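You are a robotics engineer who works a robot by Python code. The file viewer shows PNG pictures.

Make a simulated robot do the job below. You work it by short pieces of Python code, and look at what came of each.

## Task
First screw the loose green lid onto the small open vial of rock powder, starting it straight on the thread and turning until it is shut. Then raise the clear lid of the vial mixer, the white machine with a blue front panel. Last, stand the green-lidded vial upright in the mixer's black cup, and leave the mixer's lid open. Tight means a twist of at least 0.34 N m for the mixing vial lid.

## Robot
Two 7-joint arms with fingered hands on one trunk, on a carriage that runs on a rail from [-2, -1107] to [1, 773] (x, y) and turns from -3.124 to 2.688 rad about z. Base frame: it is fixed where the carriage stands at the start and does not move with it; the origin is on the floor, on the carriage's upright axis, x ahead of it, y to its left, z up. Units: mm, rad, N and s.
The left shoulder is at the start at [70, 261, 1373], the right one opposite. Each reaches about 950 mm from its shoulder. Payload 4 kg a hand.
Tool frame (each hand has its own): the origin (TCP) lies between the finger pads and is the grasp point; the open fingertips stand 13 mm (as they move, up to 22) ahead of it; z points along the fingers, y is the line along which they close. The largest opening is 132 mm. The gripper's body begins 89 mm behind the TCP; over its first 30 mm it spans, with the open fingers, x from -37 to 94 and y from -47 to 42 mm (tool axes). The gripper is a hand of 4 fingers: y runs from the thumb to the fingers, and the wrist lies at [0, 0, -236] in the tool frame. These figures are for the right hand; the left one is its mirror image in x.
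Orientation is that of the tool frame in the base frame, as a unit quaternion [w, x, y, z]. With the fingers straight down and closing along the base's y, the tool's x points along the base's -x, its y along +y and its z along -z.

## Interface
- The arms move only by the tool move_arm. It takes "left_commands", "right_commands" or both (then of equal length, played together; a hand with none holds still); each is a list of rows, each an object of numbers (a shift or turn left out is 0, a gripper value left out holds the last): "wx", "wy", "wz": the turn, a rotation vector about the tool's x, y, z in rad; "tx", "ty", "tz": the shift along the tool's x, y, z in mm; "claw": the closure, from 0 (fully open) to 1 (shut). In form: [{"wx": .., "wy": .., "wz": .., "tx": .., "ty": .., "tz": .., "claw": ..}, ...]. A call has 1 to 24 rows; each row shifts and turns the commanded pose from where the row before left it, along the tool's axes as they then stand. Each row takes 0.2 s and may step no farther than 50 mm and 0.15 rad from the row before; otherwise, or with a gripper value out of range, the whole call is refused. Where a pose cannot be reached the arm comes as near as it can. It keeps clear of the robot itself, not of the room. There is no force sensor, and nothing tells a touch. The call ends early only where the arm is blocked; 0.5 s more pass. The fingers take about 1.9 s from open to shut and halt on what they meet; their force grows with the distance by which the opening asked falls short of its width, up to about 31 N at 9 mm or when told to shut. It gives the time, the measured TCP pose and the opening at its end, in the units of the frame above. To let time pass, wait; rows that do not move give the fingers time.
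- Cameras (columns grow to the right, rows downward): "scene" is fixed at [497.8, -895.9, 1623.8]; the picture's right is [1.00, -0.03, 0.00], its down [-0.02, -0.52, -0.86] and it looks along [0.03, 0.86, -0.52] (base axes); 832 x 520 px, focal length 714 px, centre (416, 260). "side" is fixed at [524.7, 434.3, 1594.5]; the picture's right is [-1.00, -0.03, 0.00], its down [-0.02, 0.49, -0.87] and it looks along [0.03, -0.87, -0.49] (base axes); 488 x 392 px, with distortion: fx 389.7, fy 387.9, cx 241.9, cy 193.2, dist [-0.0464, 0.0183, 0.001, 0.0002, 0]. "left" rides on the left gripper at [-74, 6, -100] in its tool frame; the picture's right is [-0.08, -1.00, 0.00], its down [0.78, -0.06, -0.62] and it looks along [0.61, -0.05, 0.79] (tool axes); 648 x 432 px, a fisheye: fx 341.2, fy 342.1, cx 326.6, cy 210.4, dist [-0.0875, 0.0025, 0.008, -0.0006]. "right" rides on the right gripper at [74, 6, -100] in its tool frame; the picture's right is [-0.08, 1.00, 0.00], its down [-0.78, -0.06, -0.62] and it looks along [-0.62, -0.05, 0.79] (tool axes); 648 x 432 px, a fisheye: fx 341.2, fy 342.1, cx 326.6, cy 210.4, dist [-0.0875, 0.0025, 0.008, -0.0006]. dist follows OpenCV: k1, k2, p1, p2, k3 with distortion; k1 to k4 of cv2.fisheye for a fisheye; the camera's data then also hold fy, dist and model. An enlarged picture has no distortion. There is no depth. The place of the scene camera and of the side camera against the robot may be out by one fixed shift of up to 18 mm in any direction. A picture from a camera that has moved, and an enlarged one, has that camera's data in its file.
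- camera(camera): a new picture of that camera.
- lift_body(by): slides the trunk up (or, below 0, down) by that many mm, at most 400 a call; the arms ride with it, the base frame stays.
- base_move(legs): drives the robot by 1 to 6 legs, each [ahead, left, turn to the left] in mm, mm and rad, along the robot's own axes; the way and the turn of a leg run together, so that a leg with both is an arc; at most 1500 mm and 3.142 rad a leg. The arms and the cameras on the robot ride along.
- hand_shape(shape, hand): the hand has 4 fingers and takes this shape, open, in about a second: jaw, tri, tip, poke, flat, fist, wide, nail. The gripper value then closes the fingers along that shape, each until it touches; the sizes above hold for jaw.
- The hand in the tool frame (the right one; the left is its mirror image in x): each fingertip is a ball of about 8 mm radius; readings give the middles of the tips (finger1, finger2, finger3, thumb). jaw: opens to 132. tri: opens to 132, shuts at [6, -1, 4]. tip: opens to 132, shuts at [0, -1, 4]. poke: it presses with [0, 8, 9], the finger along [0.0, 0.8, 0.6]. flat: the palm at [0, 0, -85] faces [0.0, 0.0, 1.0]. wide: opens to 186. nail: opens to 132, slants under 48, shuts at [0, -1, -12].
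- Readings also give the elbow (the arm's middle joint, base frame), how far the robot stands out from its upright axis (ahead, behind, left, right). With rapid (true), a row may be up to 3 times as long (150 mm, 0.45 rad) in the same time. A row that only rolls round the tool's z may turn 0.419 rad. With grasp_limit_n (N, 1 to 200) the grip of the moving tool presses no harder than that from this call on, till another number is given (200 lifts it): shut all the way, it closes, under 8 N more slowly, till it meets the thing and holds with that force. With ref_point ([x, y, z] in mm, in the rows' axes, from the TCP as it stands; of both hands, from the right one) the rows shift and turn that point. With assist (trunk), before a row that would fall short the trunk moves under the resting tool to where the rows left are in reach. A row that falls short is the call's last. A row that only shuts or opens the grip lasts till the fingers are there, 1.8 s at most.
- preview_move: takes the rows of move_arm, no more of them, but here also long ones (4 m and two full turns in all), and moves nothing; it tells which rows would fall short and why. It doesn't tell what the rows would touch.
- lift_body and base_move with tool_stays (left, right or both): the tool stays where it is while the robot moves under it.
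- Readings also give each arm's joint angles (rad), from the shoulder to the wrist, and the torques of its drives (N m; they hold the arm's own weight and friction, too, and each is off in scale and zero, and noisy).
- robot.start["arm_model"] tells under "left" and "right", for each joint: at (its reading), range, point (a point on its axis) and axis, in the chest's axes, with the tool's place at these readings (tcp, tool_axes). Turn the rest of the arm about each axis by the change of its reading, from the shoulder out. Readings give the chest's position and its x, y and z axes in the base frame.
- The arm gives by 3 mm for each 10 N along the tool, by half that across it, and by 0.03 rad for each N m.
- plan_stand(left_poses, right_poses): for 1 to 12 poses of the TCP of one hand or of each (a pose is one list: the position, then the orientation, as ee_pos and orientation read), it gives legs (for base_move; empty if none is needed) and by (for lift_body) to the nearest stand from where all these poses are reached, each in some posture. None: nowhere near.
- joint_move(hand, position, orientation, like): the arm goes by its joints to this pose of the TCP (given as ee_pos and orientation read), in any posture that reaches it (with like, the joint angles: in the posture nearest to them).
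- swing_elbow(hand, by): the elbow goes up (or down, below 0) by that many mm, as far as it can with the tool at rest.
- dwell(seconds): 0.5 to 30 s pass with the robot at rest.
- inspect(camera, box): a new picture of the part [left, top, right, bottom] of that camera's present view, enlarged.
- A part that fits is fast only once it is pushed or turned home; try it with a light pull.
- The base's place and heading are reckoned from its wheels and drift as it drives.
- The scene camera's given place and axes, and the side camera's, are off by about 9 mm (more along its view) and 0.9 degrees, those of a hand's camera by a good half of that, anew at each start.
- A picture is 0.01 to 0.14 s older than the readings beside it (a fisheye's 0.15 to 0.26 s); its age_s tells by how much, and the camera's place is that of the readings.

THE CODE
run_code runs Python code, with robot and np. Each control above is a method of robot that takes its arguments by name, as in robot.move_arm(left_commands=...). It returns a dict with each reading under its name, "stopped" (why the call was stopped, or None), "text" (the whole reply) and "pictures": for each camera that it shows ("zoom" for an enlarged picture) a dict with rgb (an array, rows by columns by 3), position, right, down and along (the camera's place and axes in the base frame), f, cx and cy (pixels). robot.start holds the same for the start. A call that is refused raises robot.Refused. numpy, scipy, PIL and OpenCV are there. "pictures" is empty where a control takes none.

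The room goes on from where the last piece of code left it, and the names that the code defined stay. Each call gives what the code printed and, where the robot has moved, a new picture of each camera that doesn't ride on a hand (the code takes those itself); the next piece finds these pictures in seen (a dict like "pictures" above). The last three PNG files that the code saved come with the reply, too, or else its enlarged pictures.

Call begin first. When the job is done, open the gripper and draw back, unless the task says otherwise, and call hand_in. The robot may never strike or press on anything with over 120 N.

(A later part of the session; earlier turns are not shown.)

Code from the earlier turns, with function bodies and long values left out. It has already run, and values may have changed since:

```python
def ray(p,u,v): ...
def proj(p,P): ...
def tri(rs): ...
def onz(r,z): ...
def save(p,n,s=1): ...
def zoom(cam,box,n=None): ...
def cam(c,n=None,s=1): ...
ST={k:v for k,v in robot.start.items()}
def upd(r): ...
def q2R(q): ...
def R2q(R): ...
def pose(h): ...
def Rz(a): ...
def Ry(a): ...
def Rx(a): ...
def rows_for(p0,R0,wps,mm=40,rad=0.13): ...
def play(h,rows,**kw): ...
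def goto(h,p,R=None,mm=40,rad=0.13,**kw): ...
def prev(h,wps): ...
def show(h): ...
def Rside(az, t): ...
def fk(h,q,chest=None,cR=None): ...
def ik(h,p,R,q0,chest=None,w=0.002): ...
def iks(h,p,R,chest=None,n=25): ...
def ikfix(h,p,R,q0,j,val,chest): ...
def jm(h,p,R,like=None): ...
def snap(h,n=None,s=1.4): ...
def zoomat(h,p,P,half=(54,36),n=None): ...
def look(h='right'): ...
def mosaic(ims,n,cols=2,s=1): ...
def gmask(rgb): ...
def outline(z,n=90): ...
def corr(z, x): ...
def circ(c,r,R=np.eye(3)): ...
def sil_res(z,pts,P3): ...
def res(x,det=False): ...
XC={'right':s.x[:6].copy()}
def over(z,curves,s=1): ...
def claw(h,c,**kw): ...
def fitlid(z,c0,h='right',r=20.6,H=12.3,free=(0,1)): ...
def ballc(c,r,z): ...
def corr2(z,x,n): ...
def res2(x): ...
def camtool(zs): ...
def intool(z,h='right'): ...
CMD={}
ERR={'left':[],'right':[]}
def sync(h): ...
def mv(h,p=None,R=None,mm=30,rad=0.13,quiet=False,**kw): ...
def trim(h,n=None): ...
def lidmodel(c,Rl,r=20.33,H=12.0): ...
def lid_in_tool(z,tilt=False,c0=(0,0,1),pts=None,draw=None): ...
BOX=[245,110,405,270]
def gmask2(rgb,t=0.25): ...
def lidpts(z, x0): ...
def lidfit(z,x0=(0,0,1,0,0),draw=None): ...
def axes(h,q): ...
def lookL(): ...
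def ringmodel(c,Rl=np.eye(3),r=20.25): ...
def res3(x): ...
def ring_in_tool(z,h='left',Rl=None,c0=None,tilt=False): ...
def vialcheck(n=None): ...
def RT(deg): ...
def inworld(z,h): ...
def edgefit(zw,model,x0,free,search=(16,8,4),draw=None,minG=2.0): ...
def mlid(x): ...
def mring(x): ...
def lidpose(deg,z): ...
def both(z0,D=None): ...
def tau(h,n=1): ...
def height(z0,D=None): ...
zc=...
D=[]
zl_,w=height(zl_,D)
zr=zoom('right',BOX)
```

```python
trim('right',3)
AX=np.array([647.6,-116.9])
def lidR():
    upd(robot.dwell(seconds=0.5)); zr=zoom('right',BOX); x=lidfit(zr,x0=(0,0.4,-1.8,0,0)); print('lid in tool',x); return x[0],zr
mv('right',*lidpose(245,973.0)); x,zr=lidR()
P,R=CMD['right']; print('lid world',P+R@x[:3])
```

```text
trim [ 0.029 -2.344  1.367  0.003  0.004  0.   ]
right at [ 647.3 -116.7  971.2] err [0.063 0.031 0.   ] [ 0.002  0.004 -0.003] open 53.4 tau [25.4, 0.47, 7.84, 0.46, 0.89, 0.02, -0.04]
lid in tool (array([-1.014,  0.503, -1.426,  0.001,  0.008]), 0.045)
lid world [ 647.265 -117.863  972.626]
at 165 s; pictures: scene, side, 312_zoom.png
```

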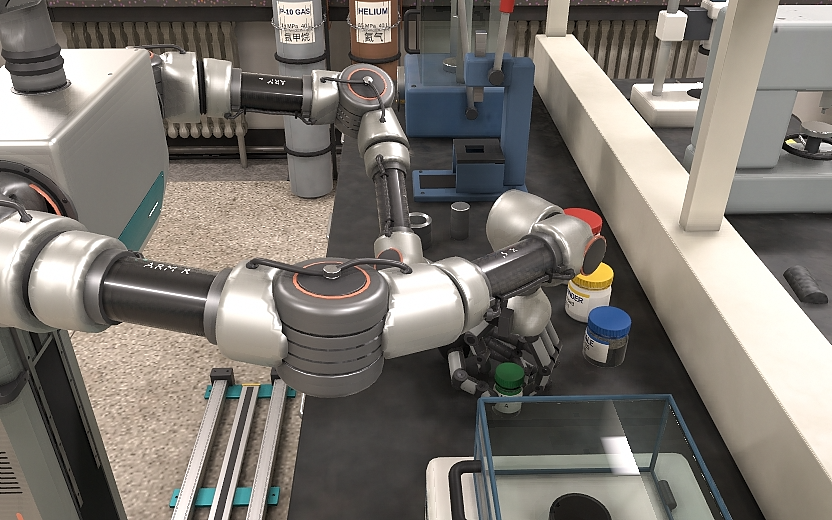

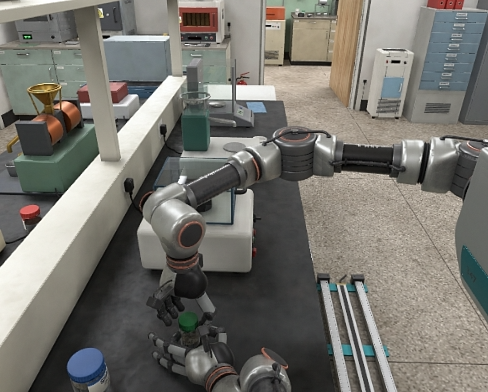

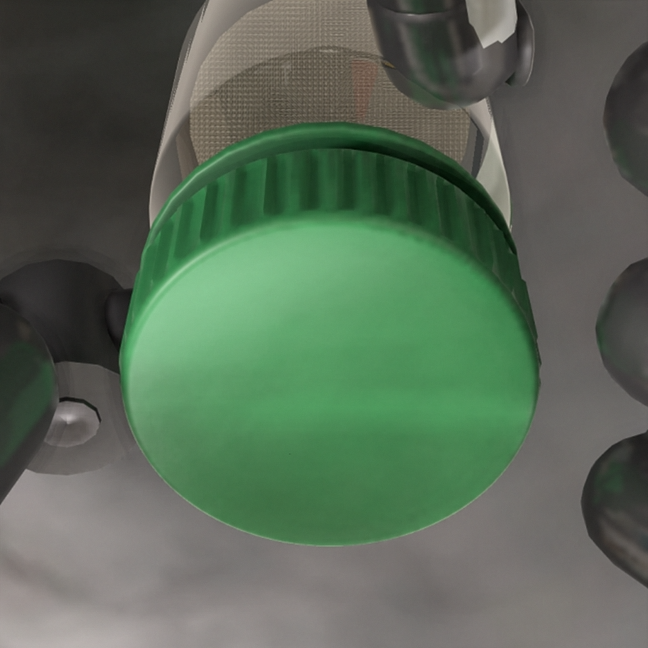

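```python
AX=np.array([647.4,-117.6]); zc=972.6
mv('right',*lidpose(245,zc))
claw('right',1.0,grasp_limit_n=20); upd(robot.dwell(seconds=1.5)); show('right'); x,zr=lidR()
def tavg(n=4):
    T=[];L=[]
    for i in range(n):
        upd(robot.dwell(seconds=0.5)); T.append(tau('right')); L.append(tau('left'))
    return np.mean(T,0),np.mean(L,0)
T0,L0=tavg(); print(T0,L0)
ang=245; LOG=[]; D=[]
for i in range(8):
    ang-=15; zc-=15*4/360
    mv('right',*lidpose(ang,zc),rad=0.07,quiet=True); T,L=tavg(2)
    print(ang,'err',ERR['right'][-1],'T',T,'L',L[4:]); LOG.append((ang,T,L))
    if abs(T[6]-T0[6])>0.12: break
zl_,w=height(zl_-(245-ang)*4/360,D); mosaic(D,'a.png',1)
```

```text
right at [ 647.4 -116.6  970.8] err [ 0.363  0.831 -0.   ] [ 0.002  0.004 -0.003] open 53.4 tau [25.81, -0.12, 8.01, 0.02, 0.91, 0.05, -0.03]
right open 31.2 [[23.4, 19.2, 5.5], [-0.5, 26.9, 4.1], [-22.8, 19.9, 5.0], [0.1, -28.0, 3.9]]
right [ 647.5 -116.6  970.4] [-0.001, 0.844, 0.536, -0.001] open 25.4 
 tips [[23.3, 12.2, 4.5], [-0.5, 25.5, 5.0], [-23.1, 11.5, 4.8], [-0.1, -24.5, 2.8]] 
 q [1.531, 0.363, -1.665, 1.107, -1.555, 1.457, -1.958] 
 tau [26.33, 0.43, 8.37, 0.37, 0.98, -0.01, -0.02] elbow [429.3, -365.8, 1241.2]
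lid in tool (array([ 3.322,  0.244, -1.645, -0.006, -0.279]), 0.068)
[26.265  0.253  8.547  0.198  0.995 -0.033 -0.045] [19.977 -0.967  7.707 -0.05  -0.73   0.353 -0.03 ]
230 err [-0.894  0.843 -1.733 -0.001 -0.007  0.005] T [25.6    0.515  8.06   0.14   0.995  0.105  0.065] L [-0.735  0.59   0.04 ]
215 err [-0.571  0.372 -1.467 -0.002 -0.001  0.007] T [25.78   1.28   8.02   0.02   1.01   0.42   0.285] L [-0.39   0.93   0.105]
   ring [ 646.738 -116.33 ] (23, 0.031) lid z 972.9 (59, 0.077) tauR [25.53  1.05  7.82 -0.13  0.95  0.42  0.32] tauL [20.61  0.67  7.78 -1.52 -0.41  0.97  0.08]
at 176 s; pictures: scene, side, a.png
```

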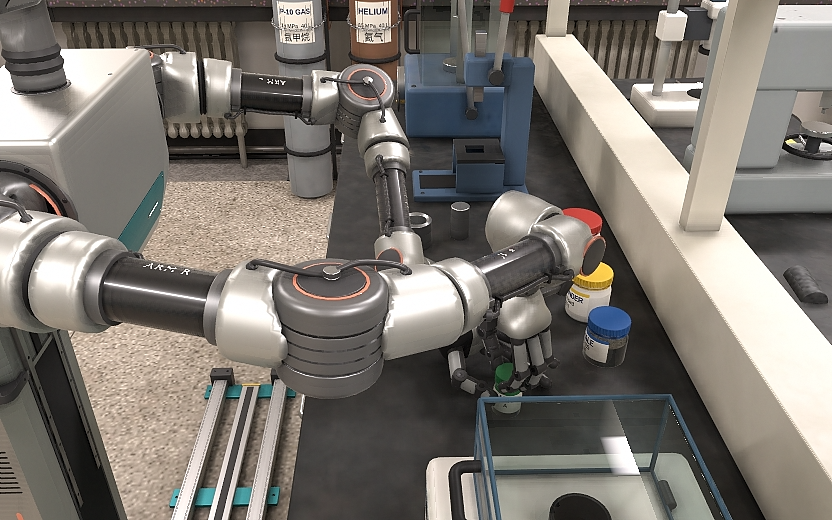

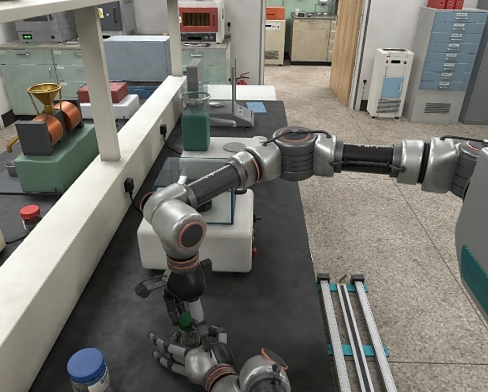

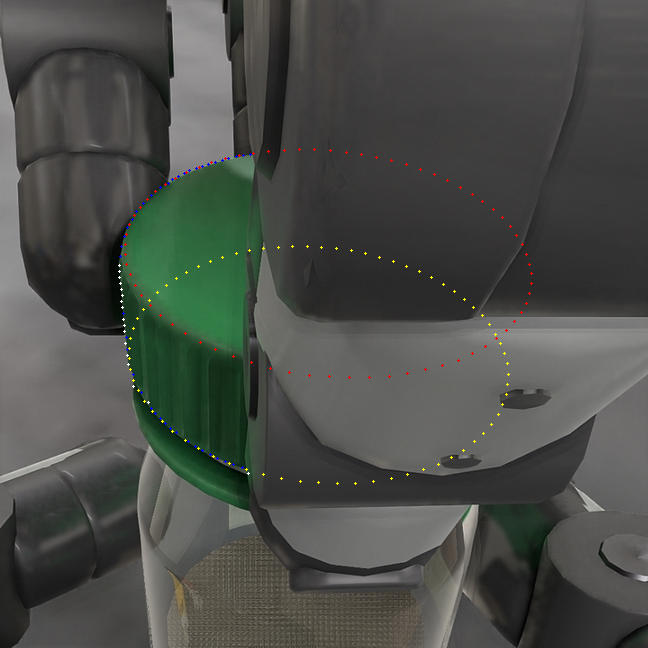

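```python
IM=[zoom('scene',[480,360,540,425])['rgb'][:,150:680]]; IR=[zoom('right',[225,60,425,280])['rgb']]
for i in range(5):
    ang-=4; zc-=4*4/360
    mv('right',*lidpose(ang,zc),rad=0.035,quiet=True); T,L=tavg(4)
    print(ang,'err',ERR['right'][-1],'dT7',round(T[6]-T0[6],3),'T',T,'L',L[4:],ST['right_fingertips'],ST['left_fingertips']); LOG.append((ang,T,L))
    IM.append(zoom('scene',[480,360,540,425])['rgb'][:,150:680]); IR.append(zoom('right',[225,60,425,280])['rgb'])
    if T[6]-T0[6]>0.5: break
mosaic(IM,'a.png',3,0.8); mosaic(IR,'b.png',3,0.8)
```

```text
211 err [-0.694  0.157 -1.422  0.001 -0.002  0.01 ] dT7 0.405 T [26.63   1.153  8.403  0.158  1.185  0.455  0.36 ] L [-0.338  0.928  0.122] [[23.5, 11.9, 4.5], [-0.5, 25.5, 5.0], [-23.0, 12.4, 5.4], [-0.1, -24.5, 2.8]] [[-22.9, 77.6, 3.9], [-0.2, 25.3, 4.9], [23.5, 77.9, 4.9], [-0.1, -26.8, 3.5]]
207 err [-0.418  0.344 -1.478 -0.001 -0.002  0.015] dT7 0.467 T [25.695  0.883  8.09   0.058  1.118  0.305  0.422] L [-0.475  1.005  0.12 ] [[23.5, 11.9, 4.5], [-0.5, 25.5, 5.0], [-23.0, 12.4, 5.4], [-0.1, -24.5, 2.8]] [[-22.9, 77.6, 3.9], [0.2, 26.7, 5.6], [23.5, 77.9, 4.9], [-0.2, -24.4, 1.9]]
203 err [ 0.856  0.532  0.167 -0.001 -0.004  0.016] dT7 0.52 T [26.647  0.62   8.703  0.048  1.328  0.215  0.475] L [-0.387  0.867  0.105] [[23.0, 9.8, 5.1], [-0.5, 25.5, 5.0], [-23.0, 12.4, 5.4], [-0.1, -24.5, 2.8]] [[-22.9, 77.6, 3.9], [0.2, 26.7, 5.6], [23.5, 77.9, 4.9], [-0.2, -24.4, 1.9]]
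at 185 s; pictures: scene, side, a.png, b.png
```

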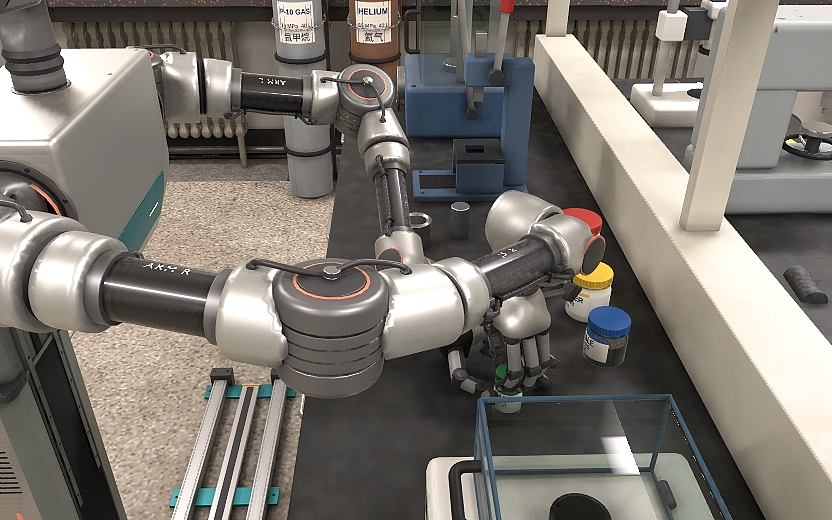

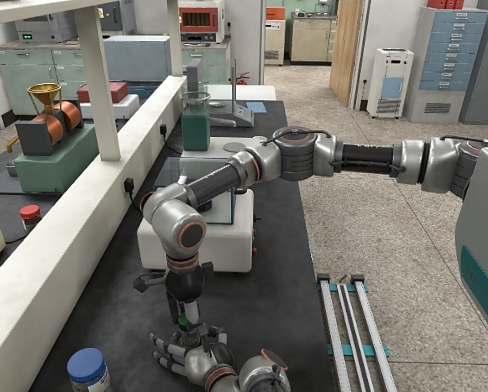

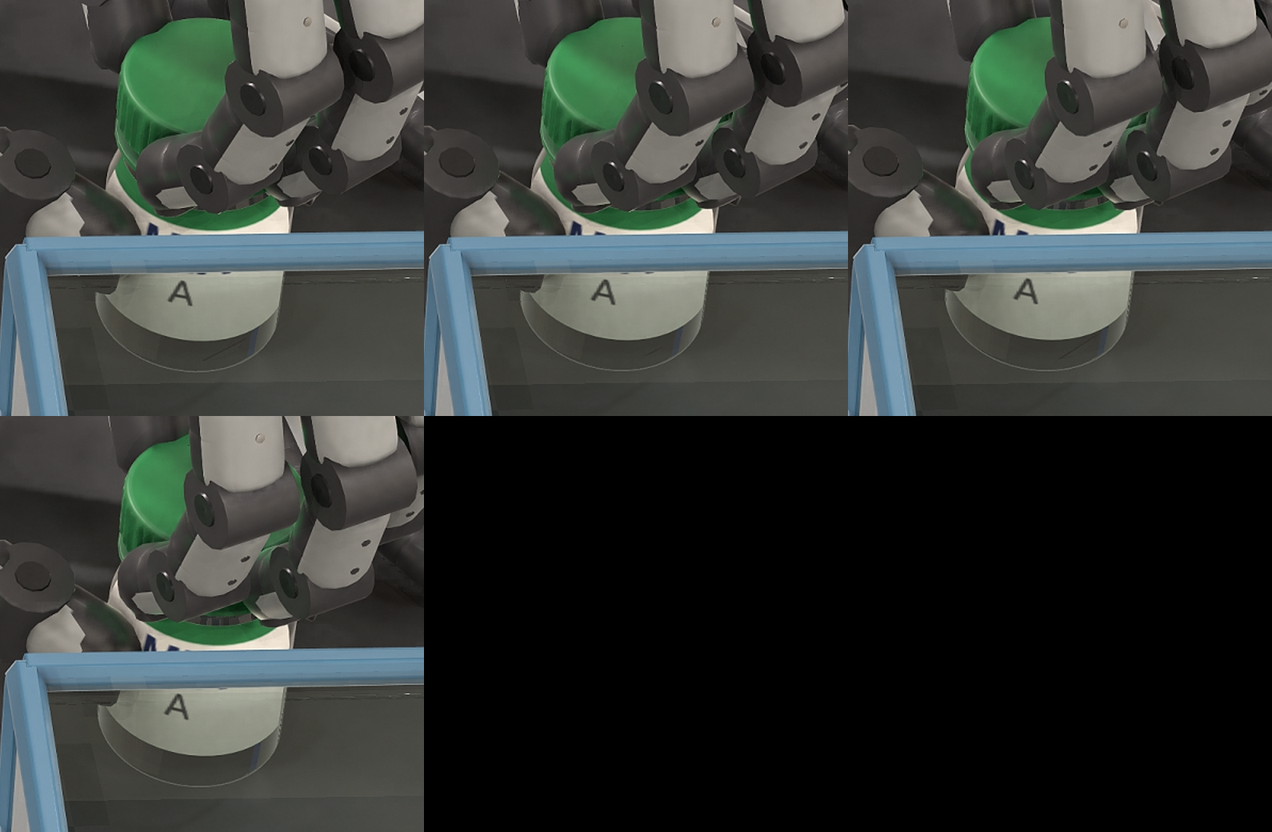

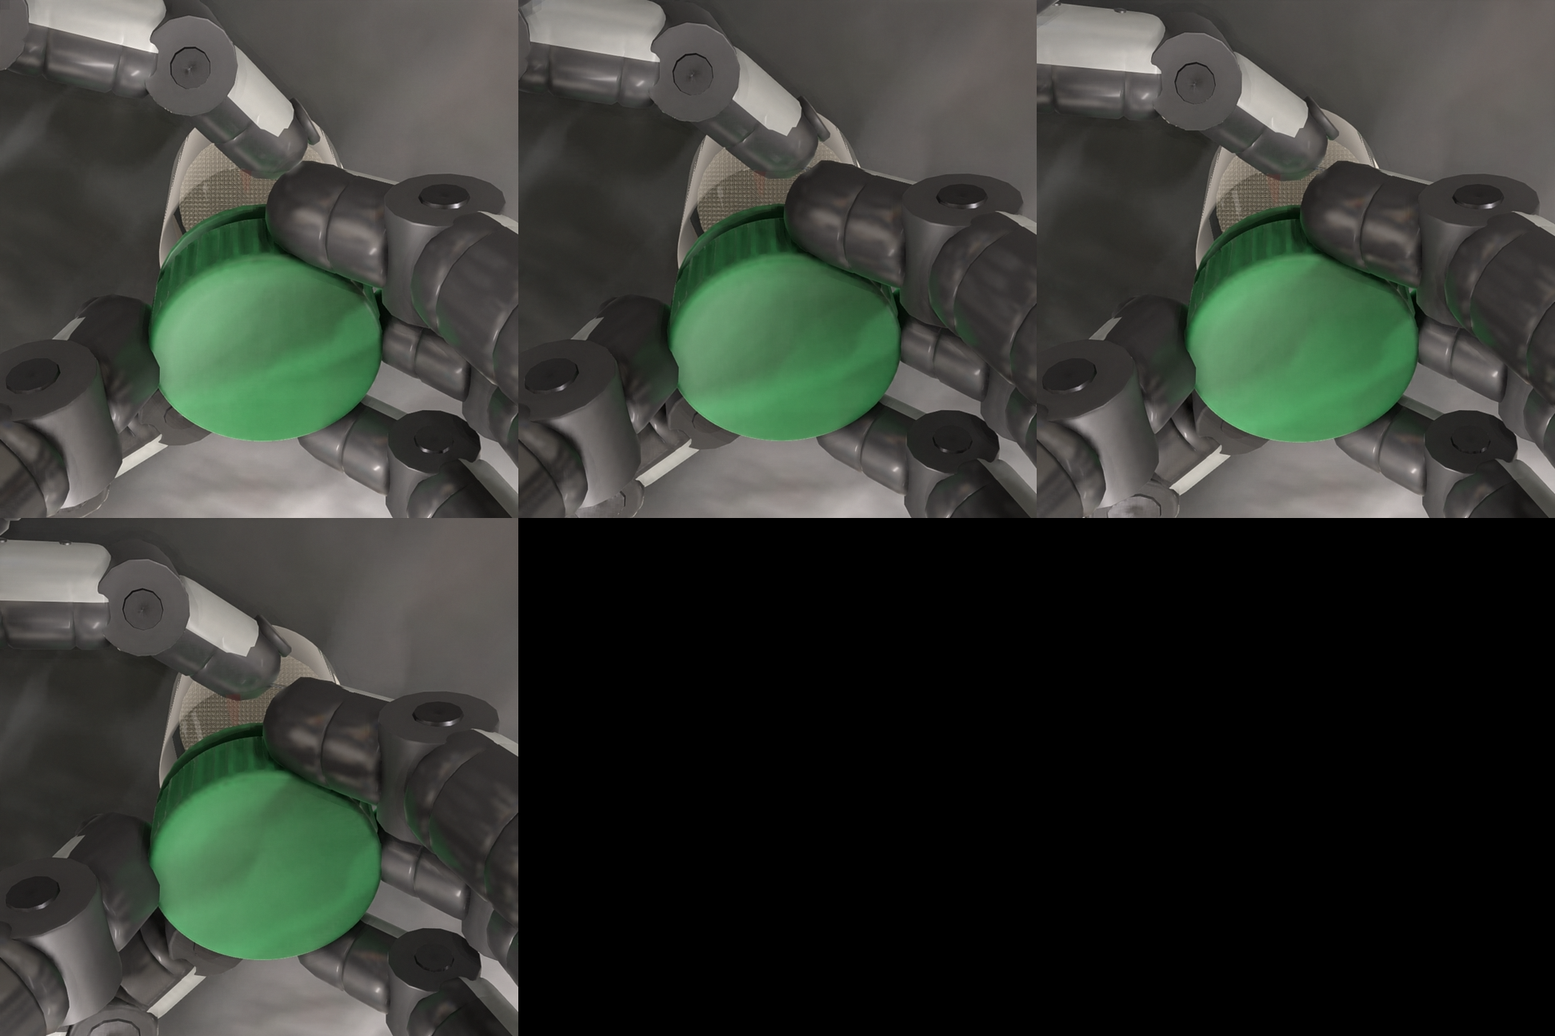

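```python
claw('right',0.6); upd(robot.dwell(seconds=0.8)); print(tavg(2))
sync('right'); P,R=CMD['right']
mv('right',P+[0,0,30],mm=10); mv('right',[640,-135,1090],RT(200))
D=[]; zl_,w=height(972.9,D)
print(edgefit(w,mlid,[646.2,-115.4,zl_,0,0],[0,1,2,3,4],(12,6,4)))
save(w,'a.png',1.3); zoom('scene',[470,350,550,425],'b.png');
```

```text
right open 54.0 [[23.5, 34.0, 5.6], [-0.1, 34.9, 5.3], [-23.0, 33.8, 5.6], [0.3, -36.9, 3.1]]
(array([25.175,  0.38 ,  8.08 ,  0.07 ,  0.85 ,  0.045, -0.035]), array([20.99, -0.95,  8.59, -0.22, -0.91,  0.66,  0.  ]))
right at [ 648.2 -117.1 1000.5] err [ 0.1 -1.  -0.6] [ 0.    -0.002  0.   ] open 53.3 tau [25.69, 0.3, 7.95, -0.25, 0.9, 0.11, -0.07]
right at [ 639.  -136.4 1089. ] err [-1.  -1.4 -1. ] [0.002 0.002 0.009] open 53.3 tau [25.29, -0.38, 7.96, -0.68, 0.94, 0.12, -0.07]
   ring [ 645.73  -116.196] (59, 0.043) lid z 973.23 (153, 0.126) tauR [24.74  0.51  8.16 -0.51  0.88 -0.01 -0.04] tauL [21.03 -1.1   8.61 -0.22 -0.91  0.7  -0.01]
(array([ 645.542, -115.692,  973.378,   -0.018,   -0.009]), 163, 0.032)
at 191 s; pictures: scene, side, a.png, b.png
```

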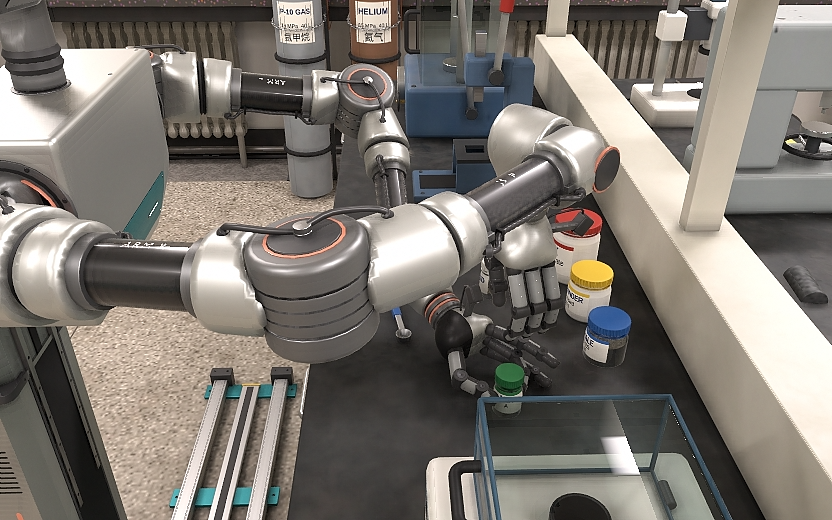

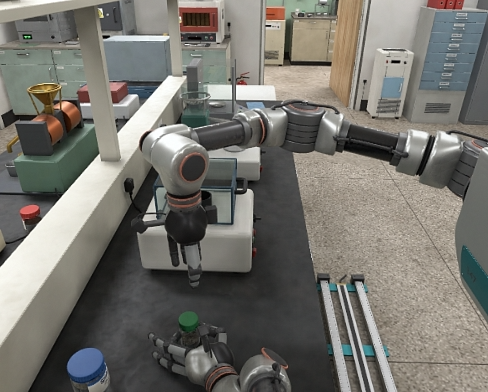

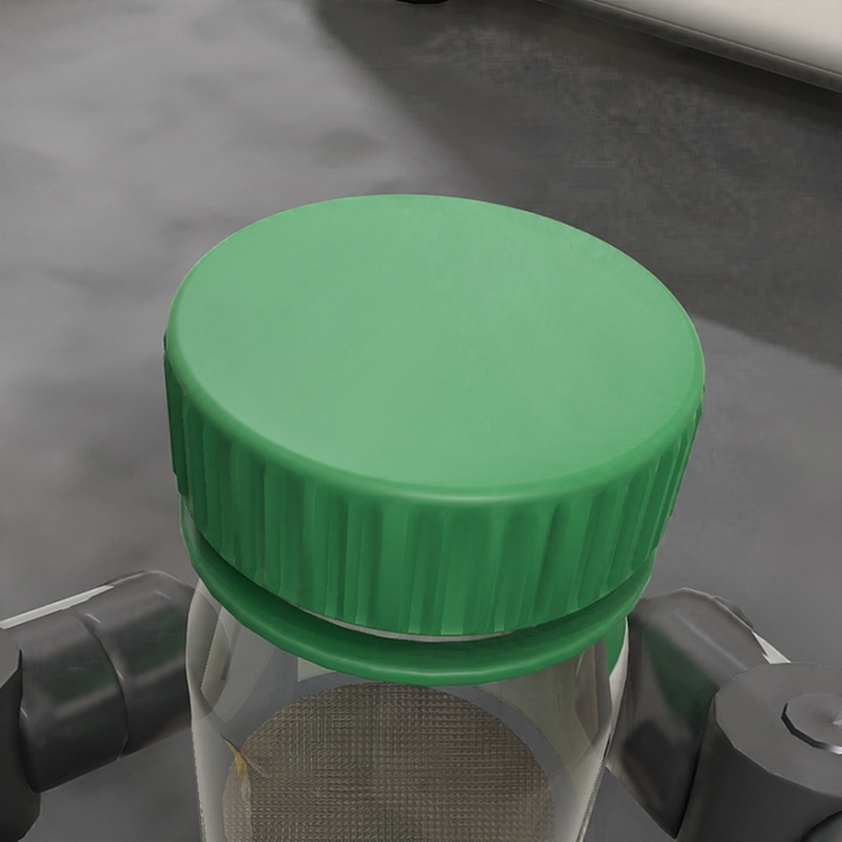

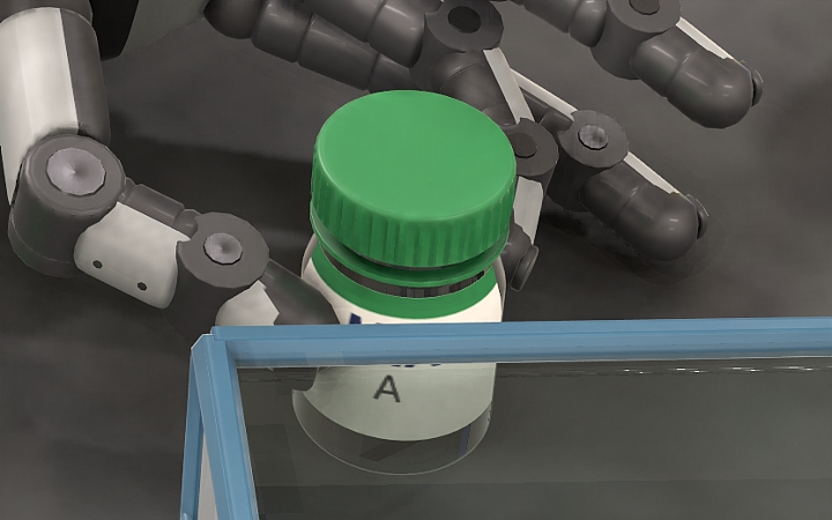

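```python
claw('left',0.35); upd(robot.dwell(seconds=0.5)); P,R=CMD['left']
mv('left',P-R[:,2]*30,mm=10); mv('left',P-np.array([R[0,2],R[1,2],0])*130+[0,0,12],mm=20)
p=snap('left'); z=zoomat('left',p,np.array([646,-116,940]),(70,70),'a.png'); w=inworld(z,'left'); D=[]
print(edgefit(w,mlid,[646,-116,973,0,0],[0,1,2,3,4],(24,10,5),draw=D))
zoom('scene',[470,350,550,425],'b.png');
```

```text
left open 84.6 [[-23.5, 101.1, -11.1], [-0.1, 50.6, 4.6], [23.3, 102.0, -11.8], [-0.1, -51.4, 3.4]]
left at [629.9 -87.5 942.8] err [-0.333  0.45  -0.241] [0.004 0.005 0.004] open 85.1 tau [20.79, -0.43, 9.25, -0.4, -1.02, 0.62, 0.02]
left at [579.4  -3.7 950.1] err [-2.275 -0.402  1.606] [0.005 0.005 0.003] open 85.1 tau [18.24, -1.27, 8.79, 0.62, -1.02, 0.59, 0.02]
(array([ 647.803, -114.08 ,  973.198,   -0.026,   -0.014]), 100, 0.042)
at 196 s; pictures: scene, side, a.png, b.png
```

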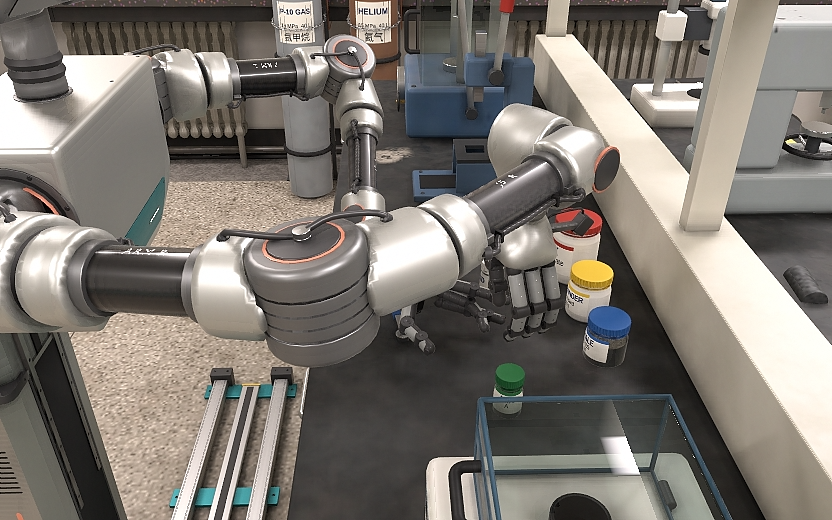

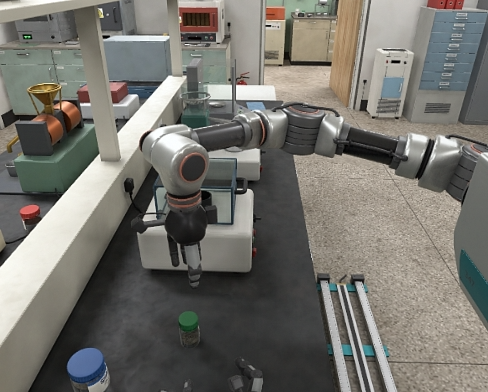

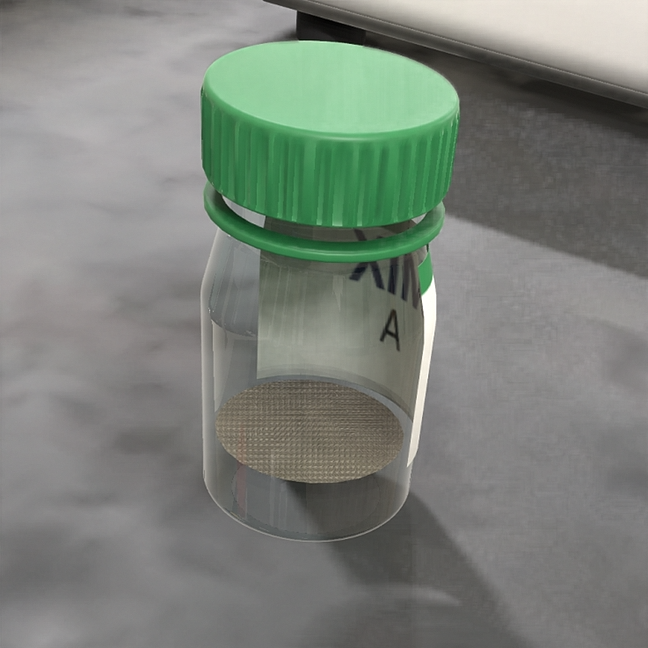

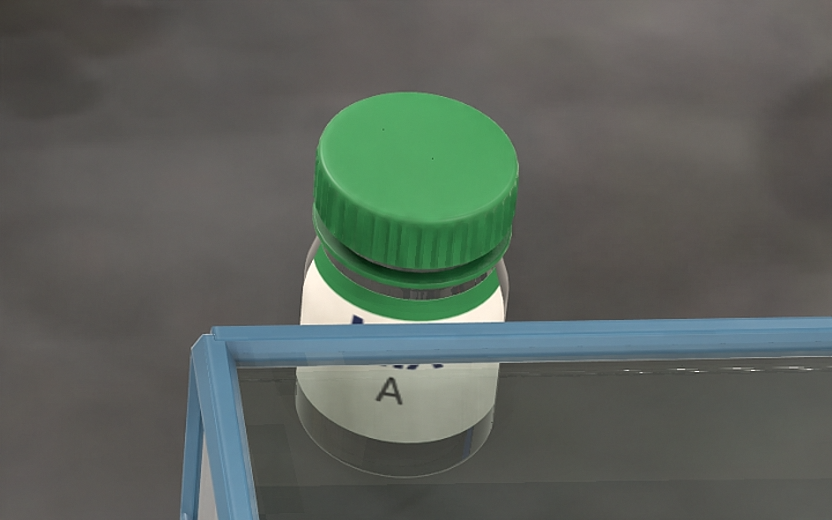

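```python
P,R=CMD['left']; mv('left',P+[0,0,100]); mv('left',[500,120,1150])
mv('right',[560,-180,1240],RT(90)); mv('right',[450,-300,1260],RT(0))
z1=zoom('scene',[461,240,521,305]); z2=zoom('scene',[479,355,539,420]); mosaic([z1['rgb'][:,150:680],z2['rgb'][:,150:680]],'a.png',2,1.3)
MV=[snap('right','b.png')]
show('right')
```

```text
left at [ 581.5   -6.9 1048.8] err [-0.175 -3.602  0.306] [0.005 0.005 0.003] open 85.1 tau [17.78, -1.89, 8.71, -1.19, -1.01, 0.59, 0.04]
left at [ 500.4  115.  1151.1] err [ 0.4 -5.   1.1] [0.005 0.004 0.005] open 85.1 tau [11.99, -7.86, 7.98, -2.27, -0.92, 0.56, 0.04]
right at [ 561.3 -181.6 1239.4] err [ 1.3 -1.6 -0.6] [-0.004  0.001  0.   ] open 53.3 tau [20.9, -1.76, 7.94, -2.45, 0.85, 0.07, -0.14]
right at [ 451.3 -300.3 1258.1] err [ 1.3 -0.3 -1.9] [0.    0.002 0.002] open 53.3 tau [14.74, -6.59, 7.38, -3.26, 0.96, 0.11, -0.08]
right [ 451.2 -300.3 1258.1] [-0.001, -0.002, 1.0, 0.0] open 53.3 
 tips [[23.5, 34.0, 5.6], [-0.1, 34.9, 5.3], [-22.5, 35.3, 4.4], [0.1, -36.5, 2.9]] 
 q [2.255, 0.972, -1.799, 1.751, -1.129, 1.838, 2.361] 
 tau [14.9, -6.81, 7.31, -2.97, 0.92, 0.03, -0.08] elbow [252.8, -552.2, 1394.2]
at 206 s; pictures: scene, side, a.png, b.png
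```

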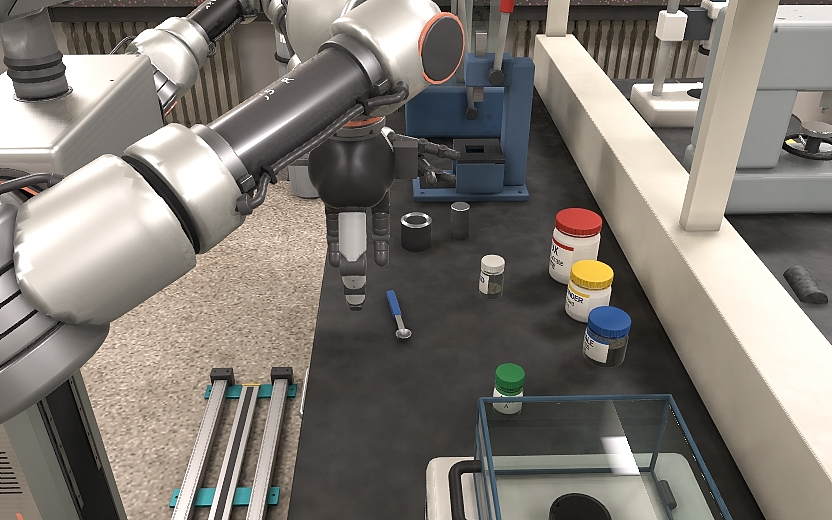

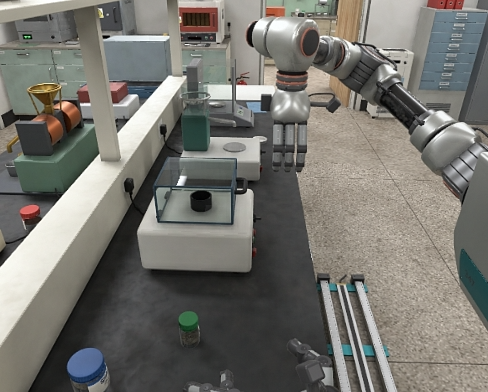

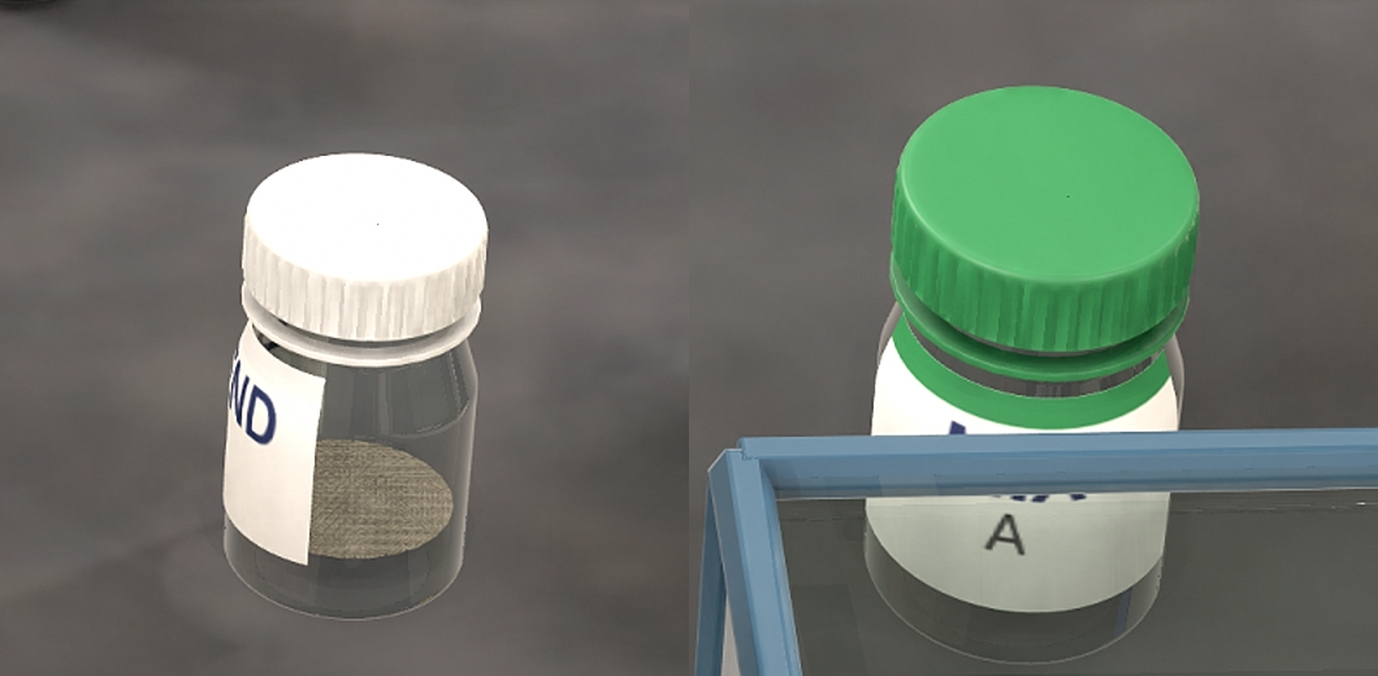

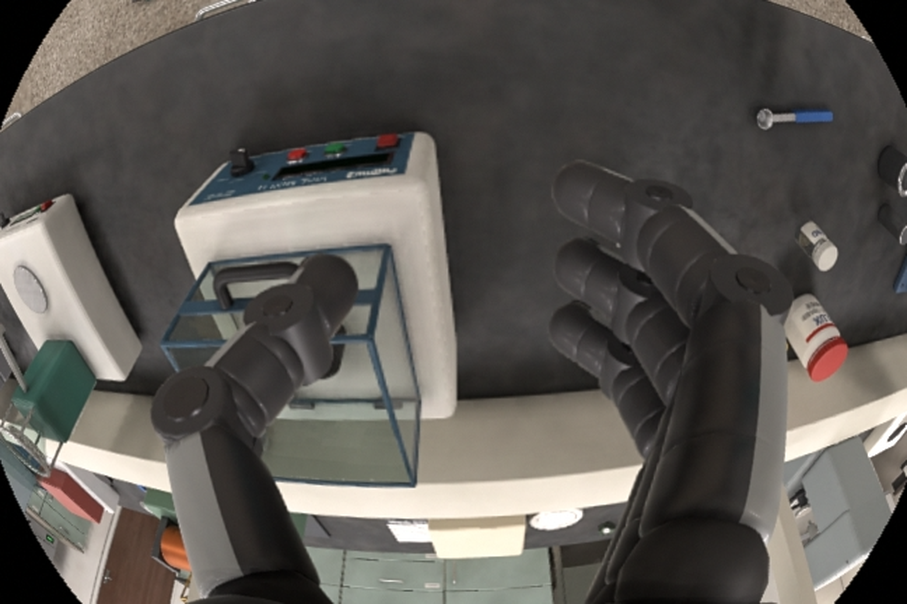

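```python
claw('right',0.0)
MV=[]
def lookM(P,R,ctr,half=150):
    mv('right',P,R); p=snap('right'); z=zoomat('right',p,np.array(ctr,float),(half,half)); MV.append(corr(z,XC['right'])); return p
lookM([480,-445,1250],RT(0),[640,-445,1100],140)
lookM([650,-300,1260],RT(0)@Ry(-0.0),[700,-445,1100],140) if False else None
mv('right',[600,-300,1260],RT(130))
lookM([655,-260,1200],RT(268),[655,-445,1100],150)
mv('right',[655,-300,1260],RT(200))
lookM([700,-445,1260],RT(180)@Ry(0.3),[660,-445,1100],170)
for i,z in enumerate(MV): save(z,'abc'[i]+'.png',1.5)
show('right')
```

```text
right open 131.5 [[22.8, 74.0, 5.2], [-0.5, 75.6, 5.1], [-22.8, 73.3, 4.7], [-0.3, -76.7, 3.6]]
right at [ 480.6 -448.3 1248.6] err [ 0.6 -3.3 -1.4] [0.002 0.004 0.008] open 131.4 tau [14.74, -9.42, 8.01, -1.4, 0.81, 0.05, 0.02]
right at [ 601.1 -300.7 1259.7] err [ 1.1 -0.7 -0.3] [-0.002  0.001  0.001] open 131.4 tau [20.77, -3.58, 7.55, -1.52, 0.8, 0.0, -0.02]
right at [ 656.6 -259.9 1199.5] err [ 1.6  0.1 -0.5] [ 0.004  0.007 -0.002] open 131.4 tau [24.6, -1.77, 7.28, -1.34, 0.93, 0.13, -0.03]
right at [ 656.  -302.  1257.6] err [ 1.  -2.  -2.4] [ 0.003  0.007 -0.003] open 131.4 tau [23.78, -2.84, 6.32, -1.38, 0.78, 0.09, -0.05]
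right at [ 701.4 -445.6 1260.3] err [ 1.4 -0.6  0.3] [-0.001  0.001  0.006] open 131.4 tau [22.11, -4.78, 6.82, -0.25, 0.75, -0.33, 0.03]
right [ 701.4 -445.8 1260.3] [0.0, 0.989, 0.003, 0.15] open 131.4 
 tips [[22.8, 74.0, 5.2], [0.1, 74.0, 5.2], [-22.8, 73.3, 4.7], [-0.3, -76.7, 3.6]] 
 q [2.014, 0.799, -1.693, 0.887, -1.48, 1.621, -1.492] 
 tau [21.69, -4.96, 6.85, -0.61, 0.8, -0.28, -0.07] elbow [324.9, -504.3, 1370.9]
at 223 s; pictures: scene, side, a.png, b.png, c.png
```

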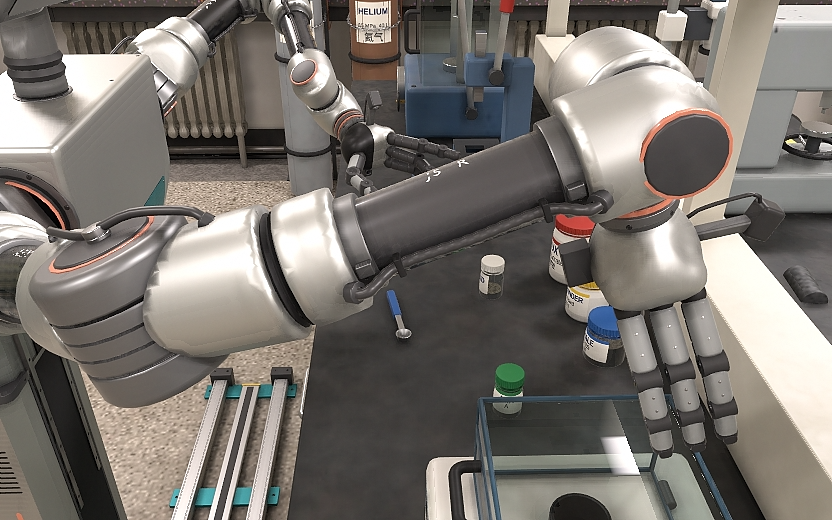

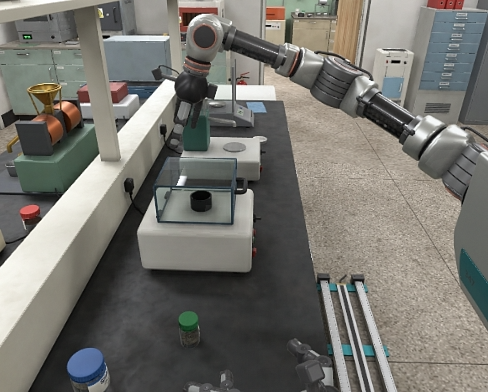

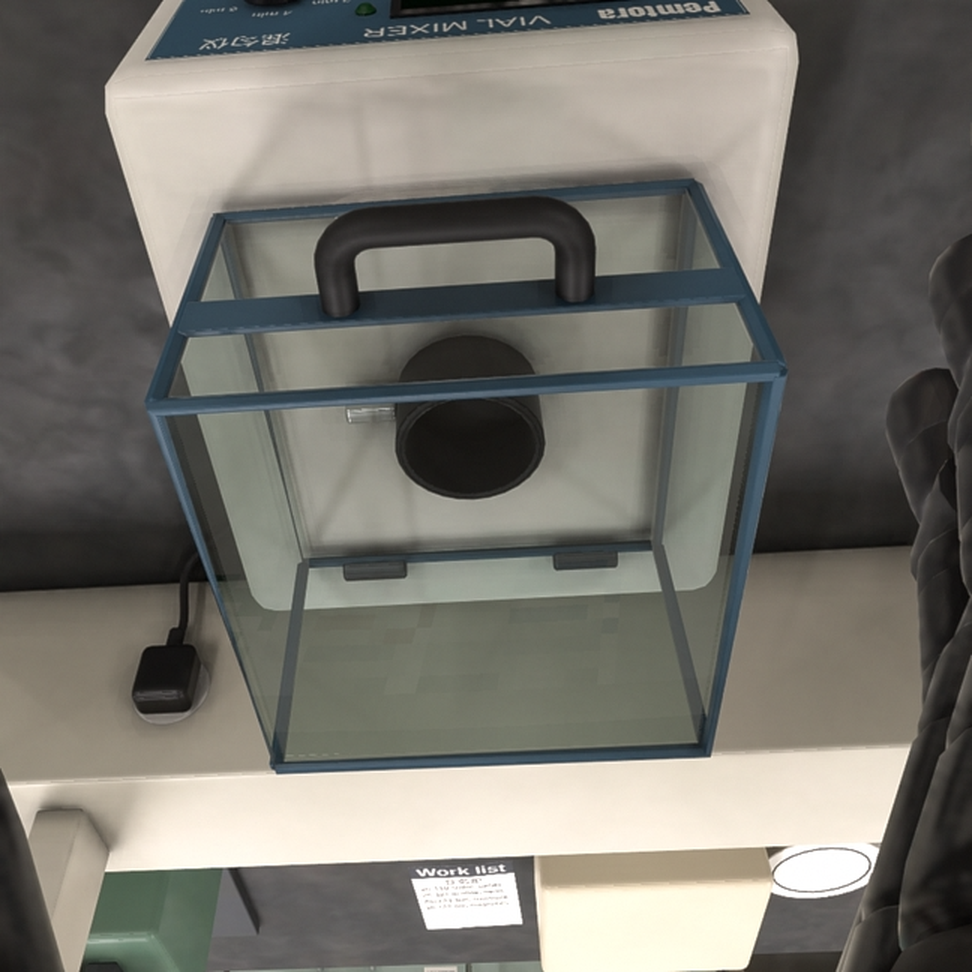

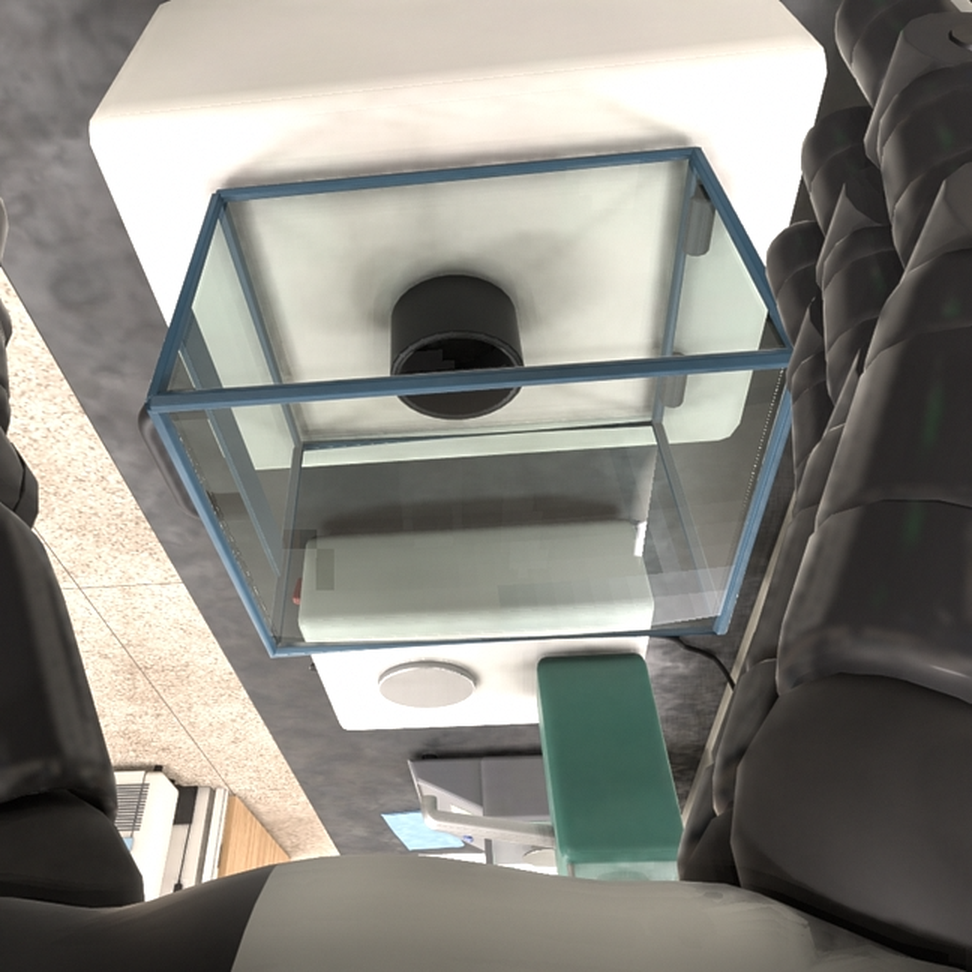

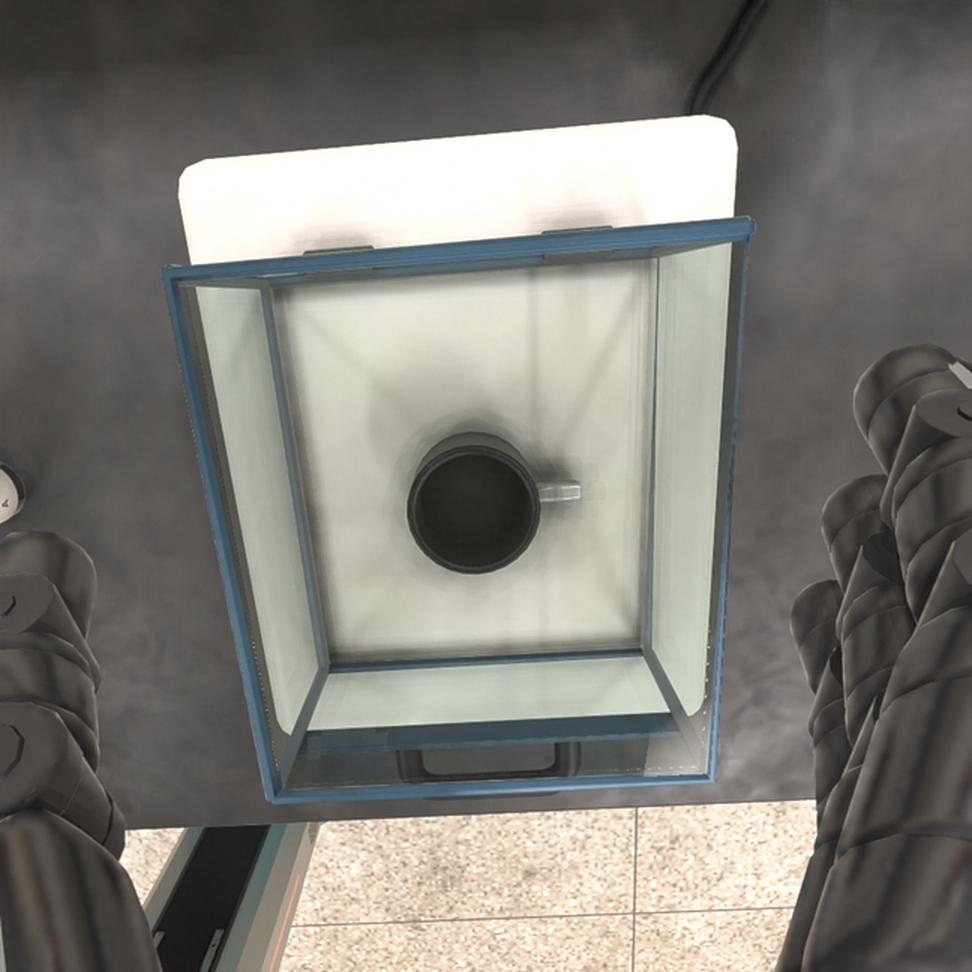

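```python
A,B,C=MV
def T3(**k):
    return tri([ray(dict(A=A,B=B,C=C)[n],u/1.5,v/1.5) for n,(u,v) in k.items()])
for n,k in dict(tfm=dict(A=(149,407),B=(272,654),C=(714,778)),tfp=dict(A=(783,370),B=(151,405),C=(269,801)),tbm=dict(A=(274,770),B=(725,631),C=(753,220)),tbp=dict(A=(711,754),B=(791,356),C=(165,268)),
  bfp=dict(A=(699,181),B=(218,192)),hm=dict(A=(375,571),B=(675,380),C=(578,237)),hp=dict(A=(585,560),B=(699,225),C=(338,257)),cup=dict(A=(471,447),B=(457,376),C=(474,510)),bar=dict(A=(455,220),C=(490,787))).items(): print(n,T3(**k))
mv('right',[560,-445,1270],RT(170)); mv('right',[545,-445,1215],RT(180)@Ry(0.3))
p=snap('right'); E=corr(zoomat('right',p,np.array([545,-445,1120.]),(110,110)),XC['right']); save(E,'a.png',1.5)
mv('right',[530,-350,1230],RT(230));mv('right',[535,-300,1170],RT(268))
p=snap('right'); F=corr(zoomat('right',p,np.array([545,-445,1120.]),(90,90)),XC['right']); save(F,'b.png',1.5)
```

```text
tfm (array([ 569.741, -531.028, 1150.293]), [1.0, 0.7, 0.5])
tfp (array([ 570.111, -360.949, 1151.472]), [1.2, 1.1, 0.2])
tbm (array([ 759.675, -531.372, 1149.642]), [1.2, 0.7, 0.7])
tbp (array([ 757.338, -361.793, 1150.99 ]), [1.6, 3.1, 2.9])
bfp (array([ 569.908, -360.14 , 1046.137]), [1.8, 1.8])
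hm (array([ 764.722, -496.547, 1047.099]), [1.2, 1.3, 1.4])
hp (array([ 763.903, -396.513, 1048.992]), [1.7, 1.8, 2.0])
cup (array([ 659.537, -445.955, 1077.266]), [1.4, 0.7, 1.1])
bar (array([ 540.523, -445.083, 1110.533]), [1.1, 1.1])
right at [ 561.6 -445.  1269.5] err [ 1.6  0.  -0.5] [-0.004  0.002  0.   ] open 131.4 tau [17.5, -7.81, 7.58, -1.49, 0.87, 0.09, -0.07]
right at [ 545.5 -447.  1213.7] err [ 0.5 -2.  -1.3] [-0.004  0.005  0.001] open 131.4 tau [14.92, -7.56, 8.27, -1.3, 0.74, -0.16, -0.02]
right at [ 530.5 -351.1 1227.7] err [ 0.5 -1.1 -2.3] [-0.002  0.004 -0.002] open 131.4 tau [17.4, -5.05, 8.32, -2.27, 0.88, -0.06, 0.01]
right at [ 535.6 -301.5 1168.6] err [ 0.6 -1.5 -1.4] [0.004 0.007 0.004] open 131.4 tau [19.48, -4.65, 8.14, -1.57, 0.88, 0.05, -0.01]
at 230 s; pictures: scene, side, a.png, b.png
```

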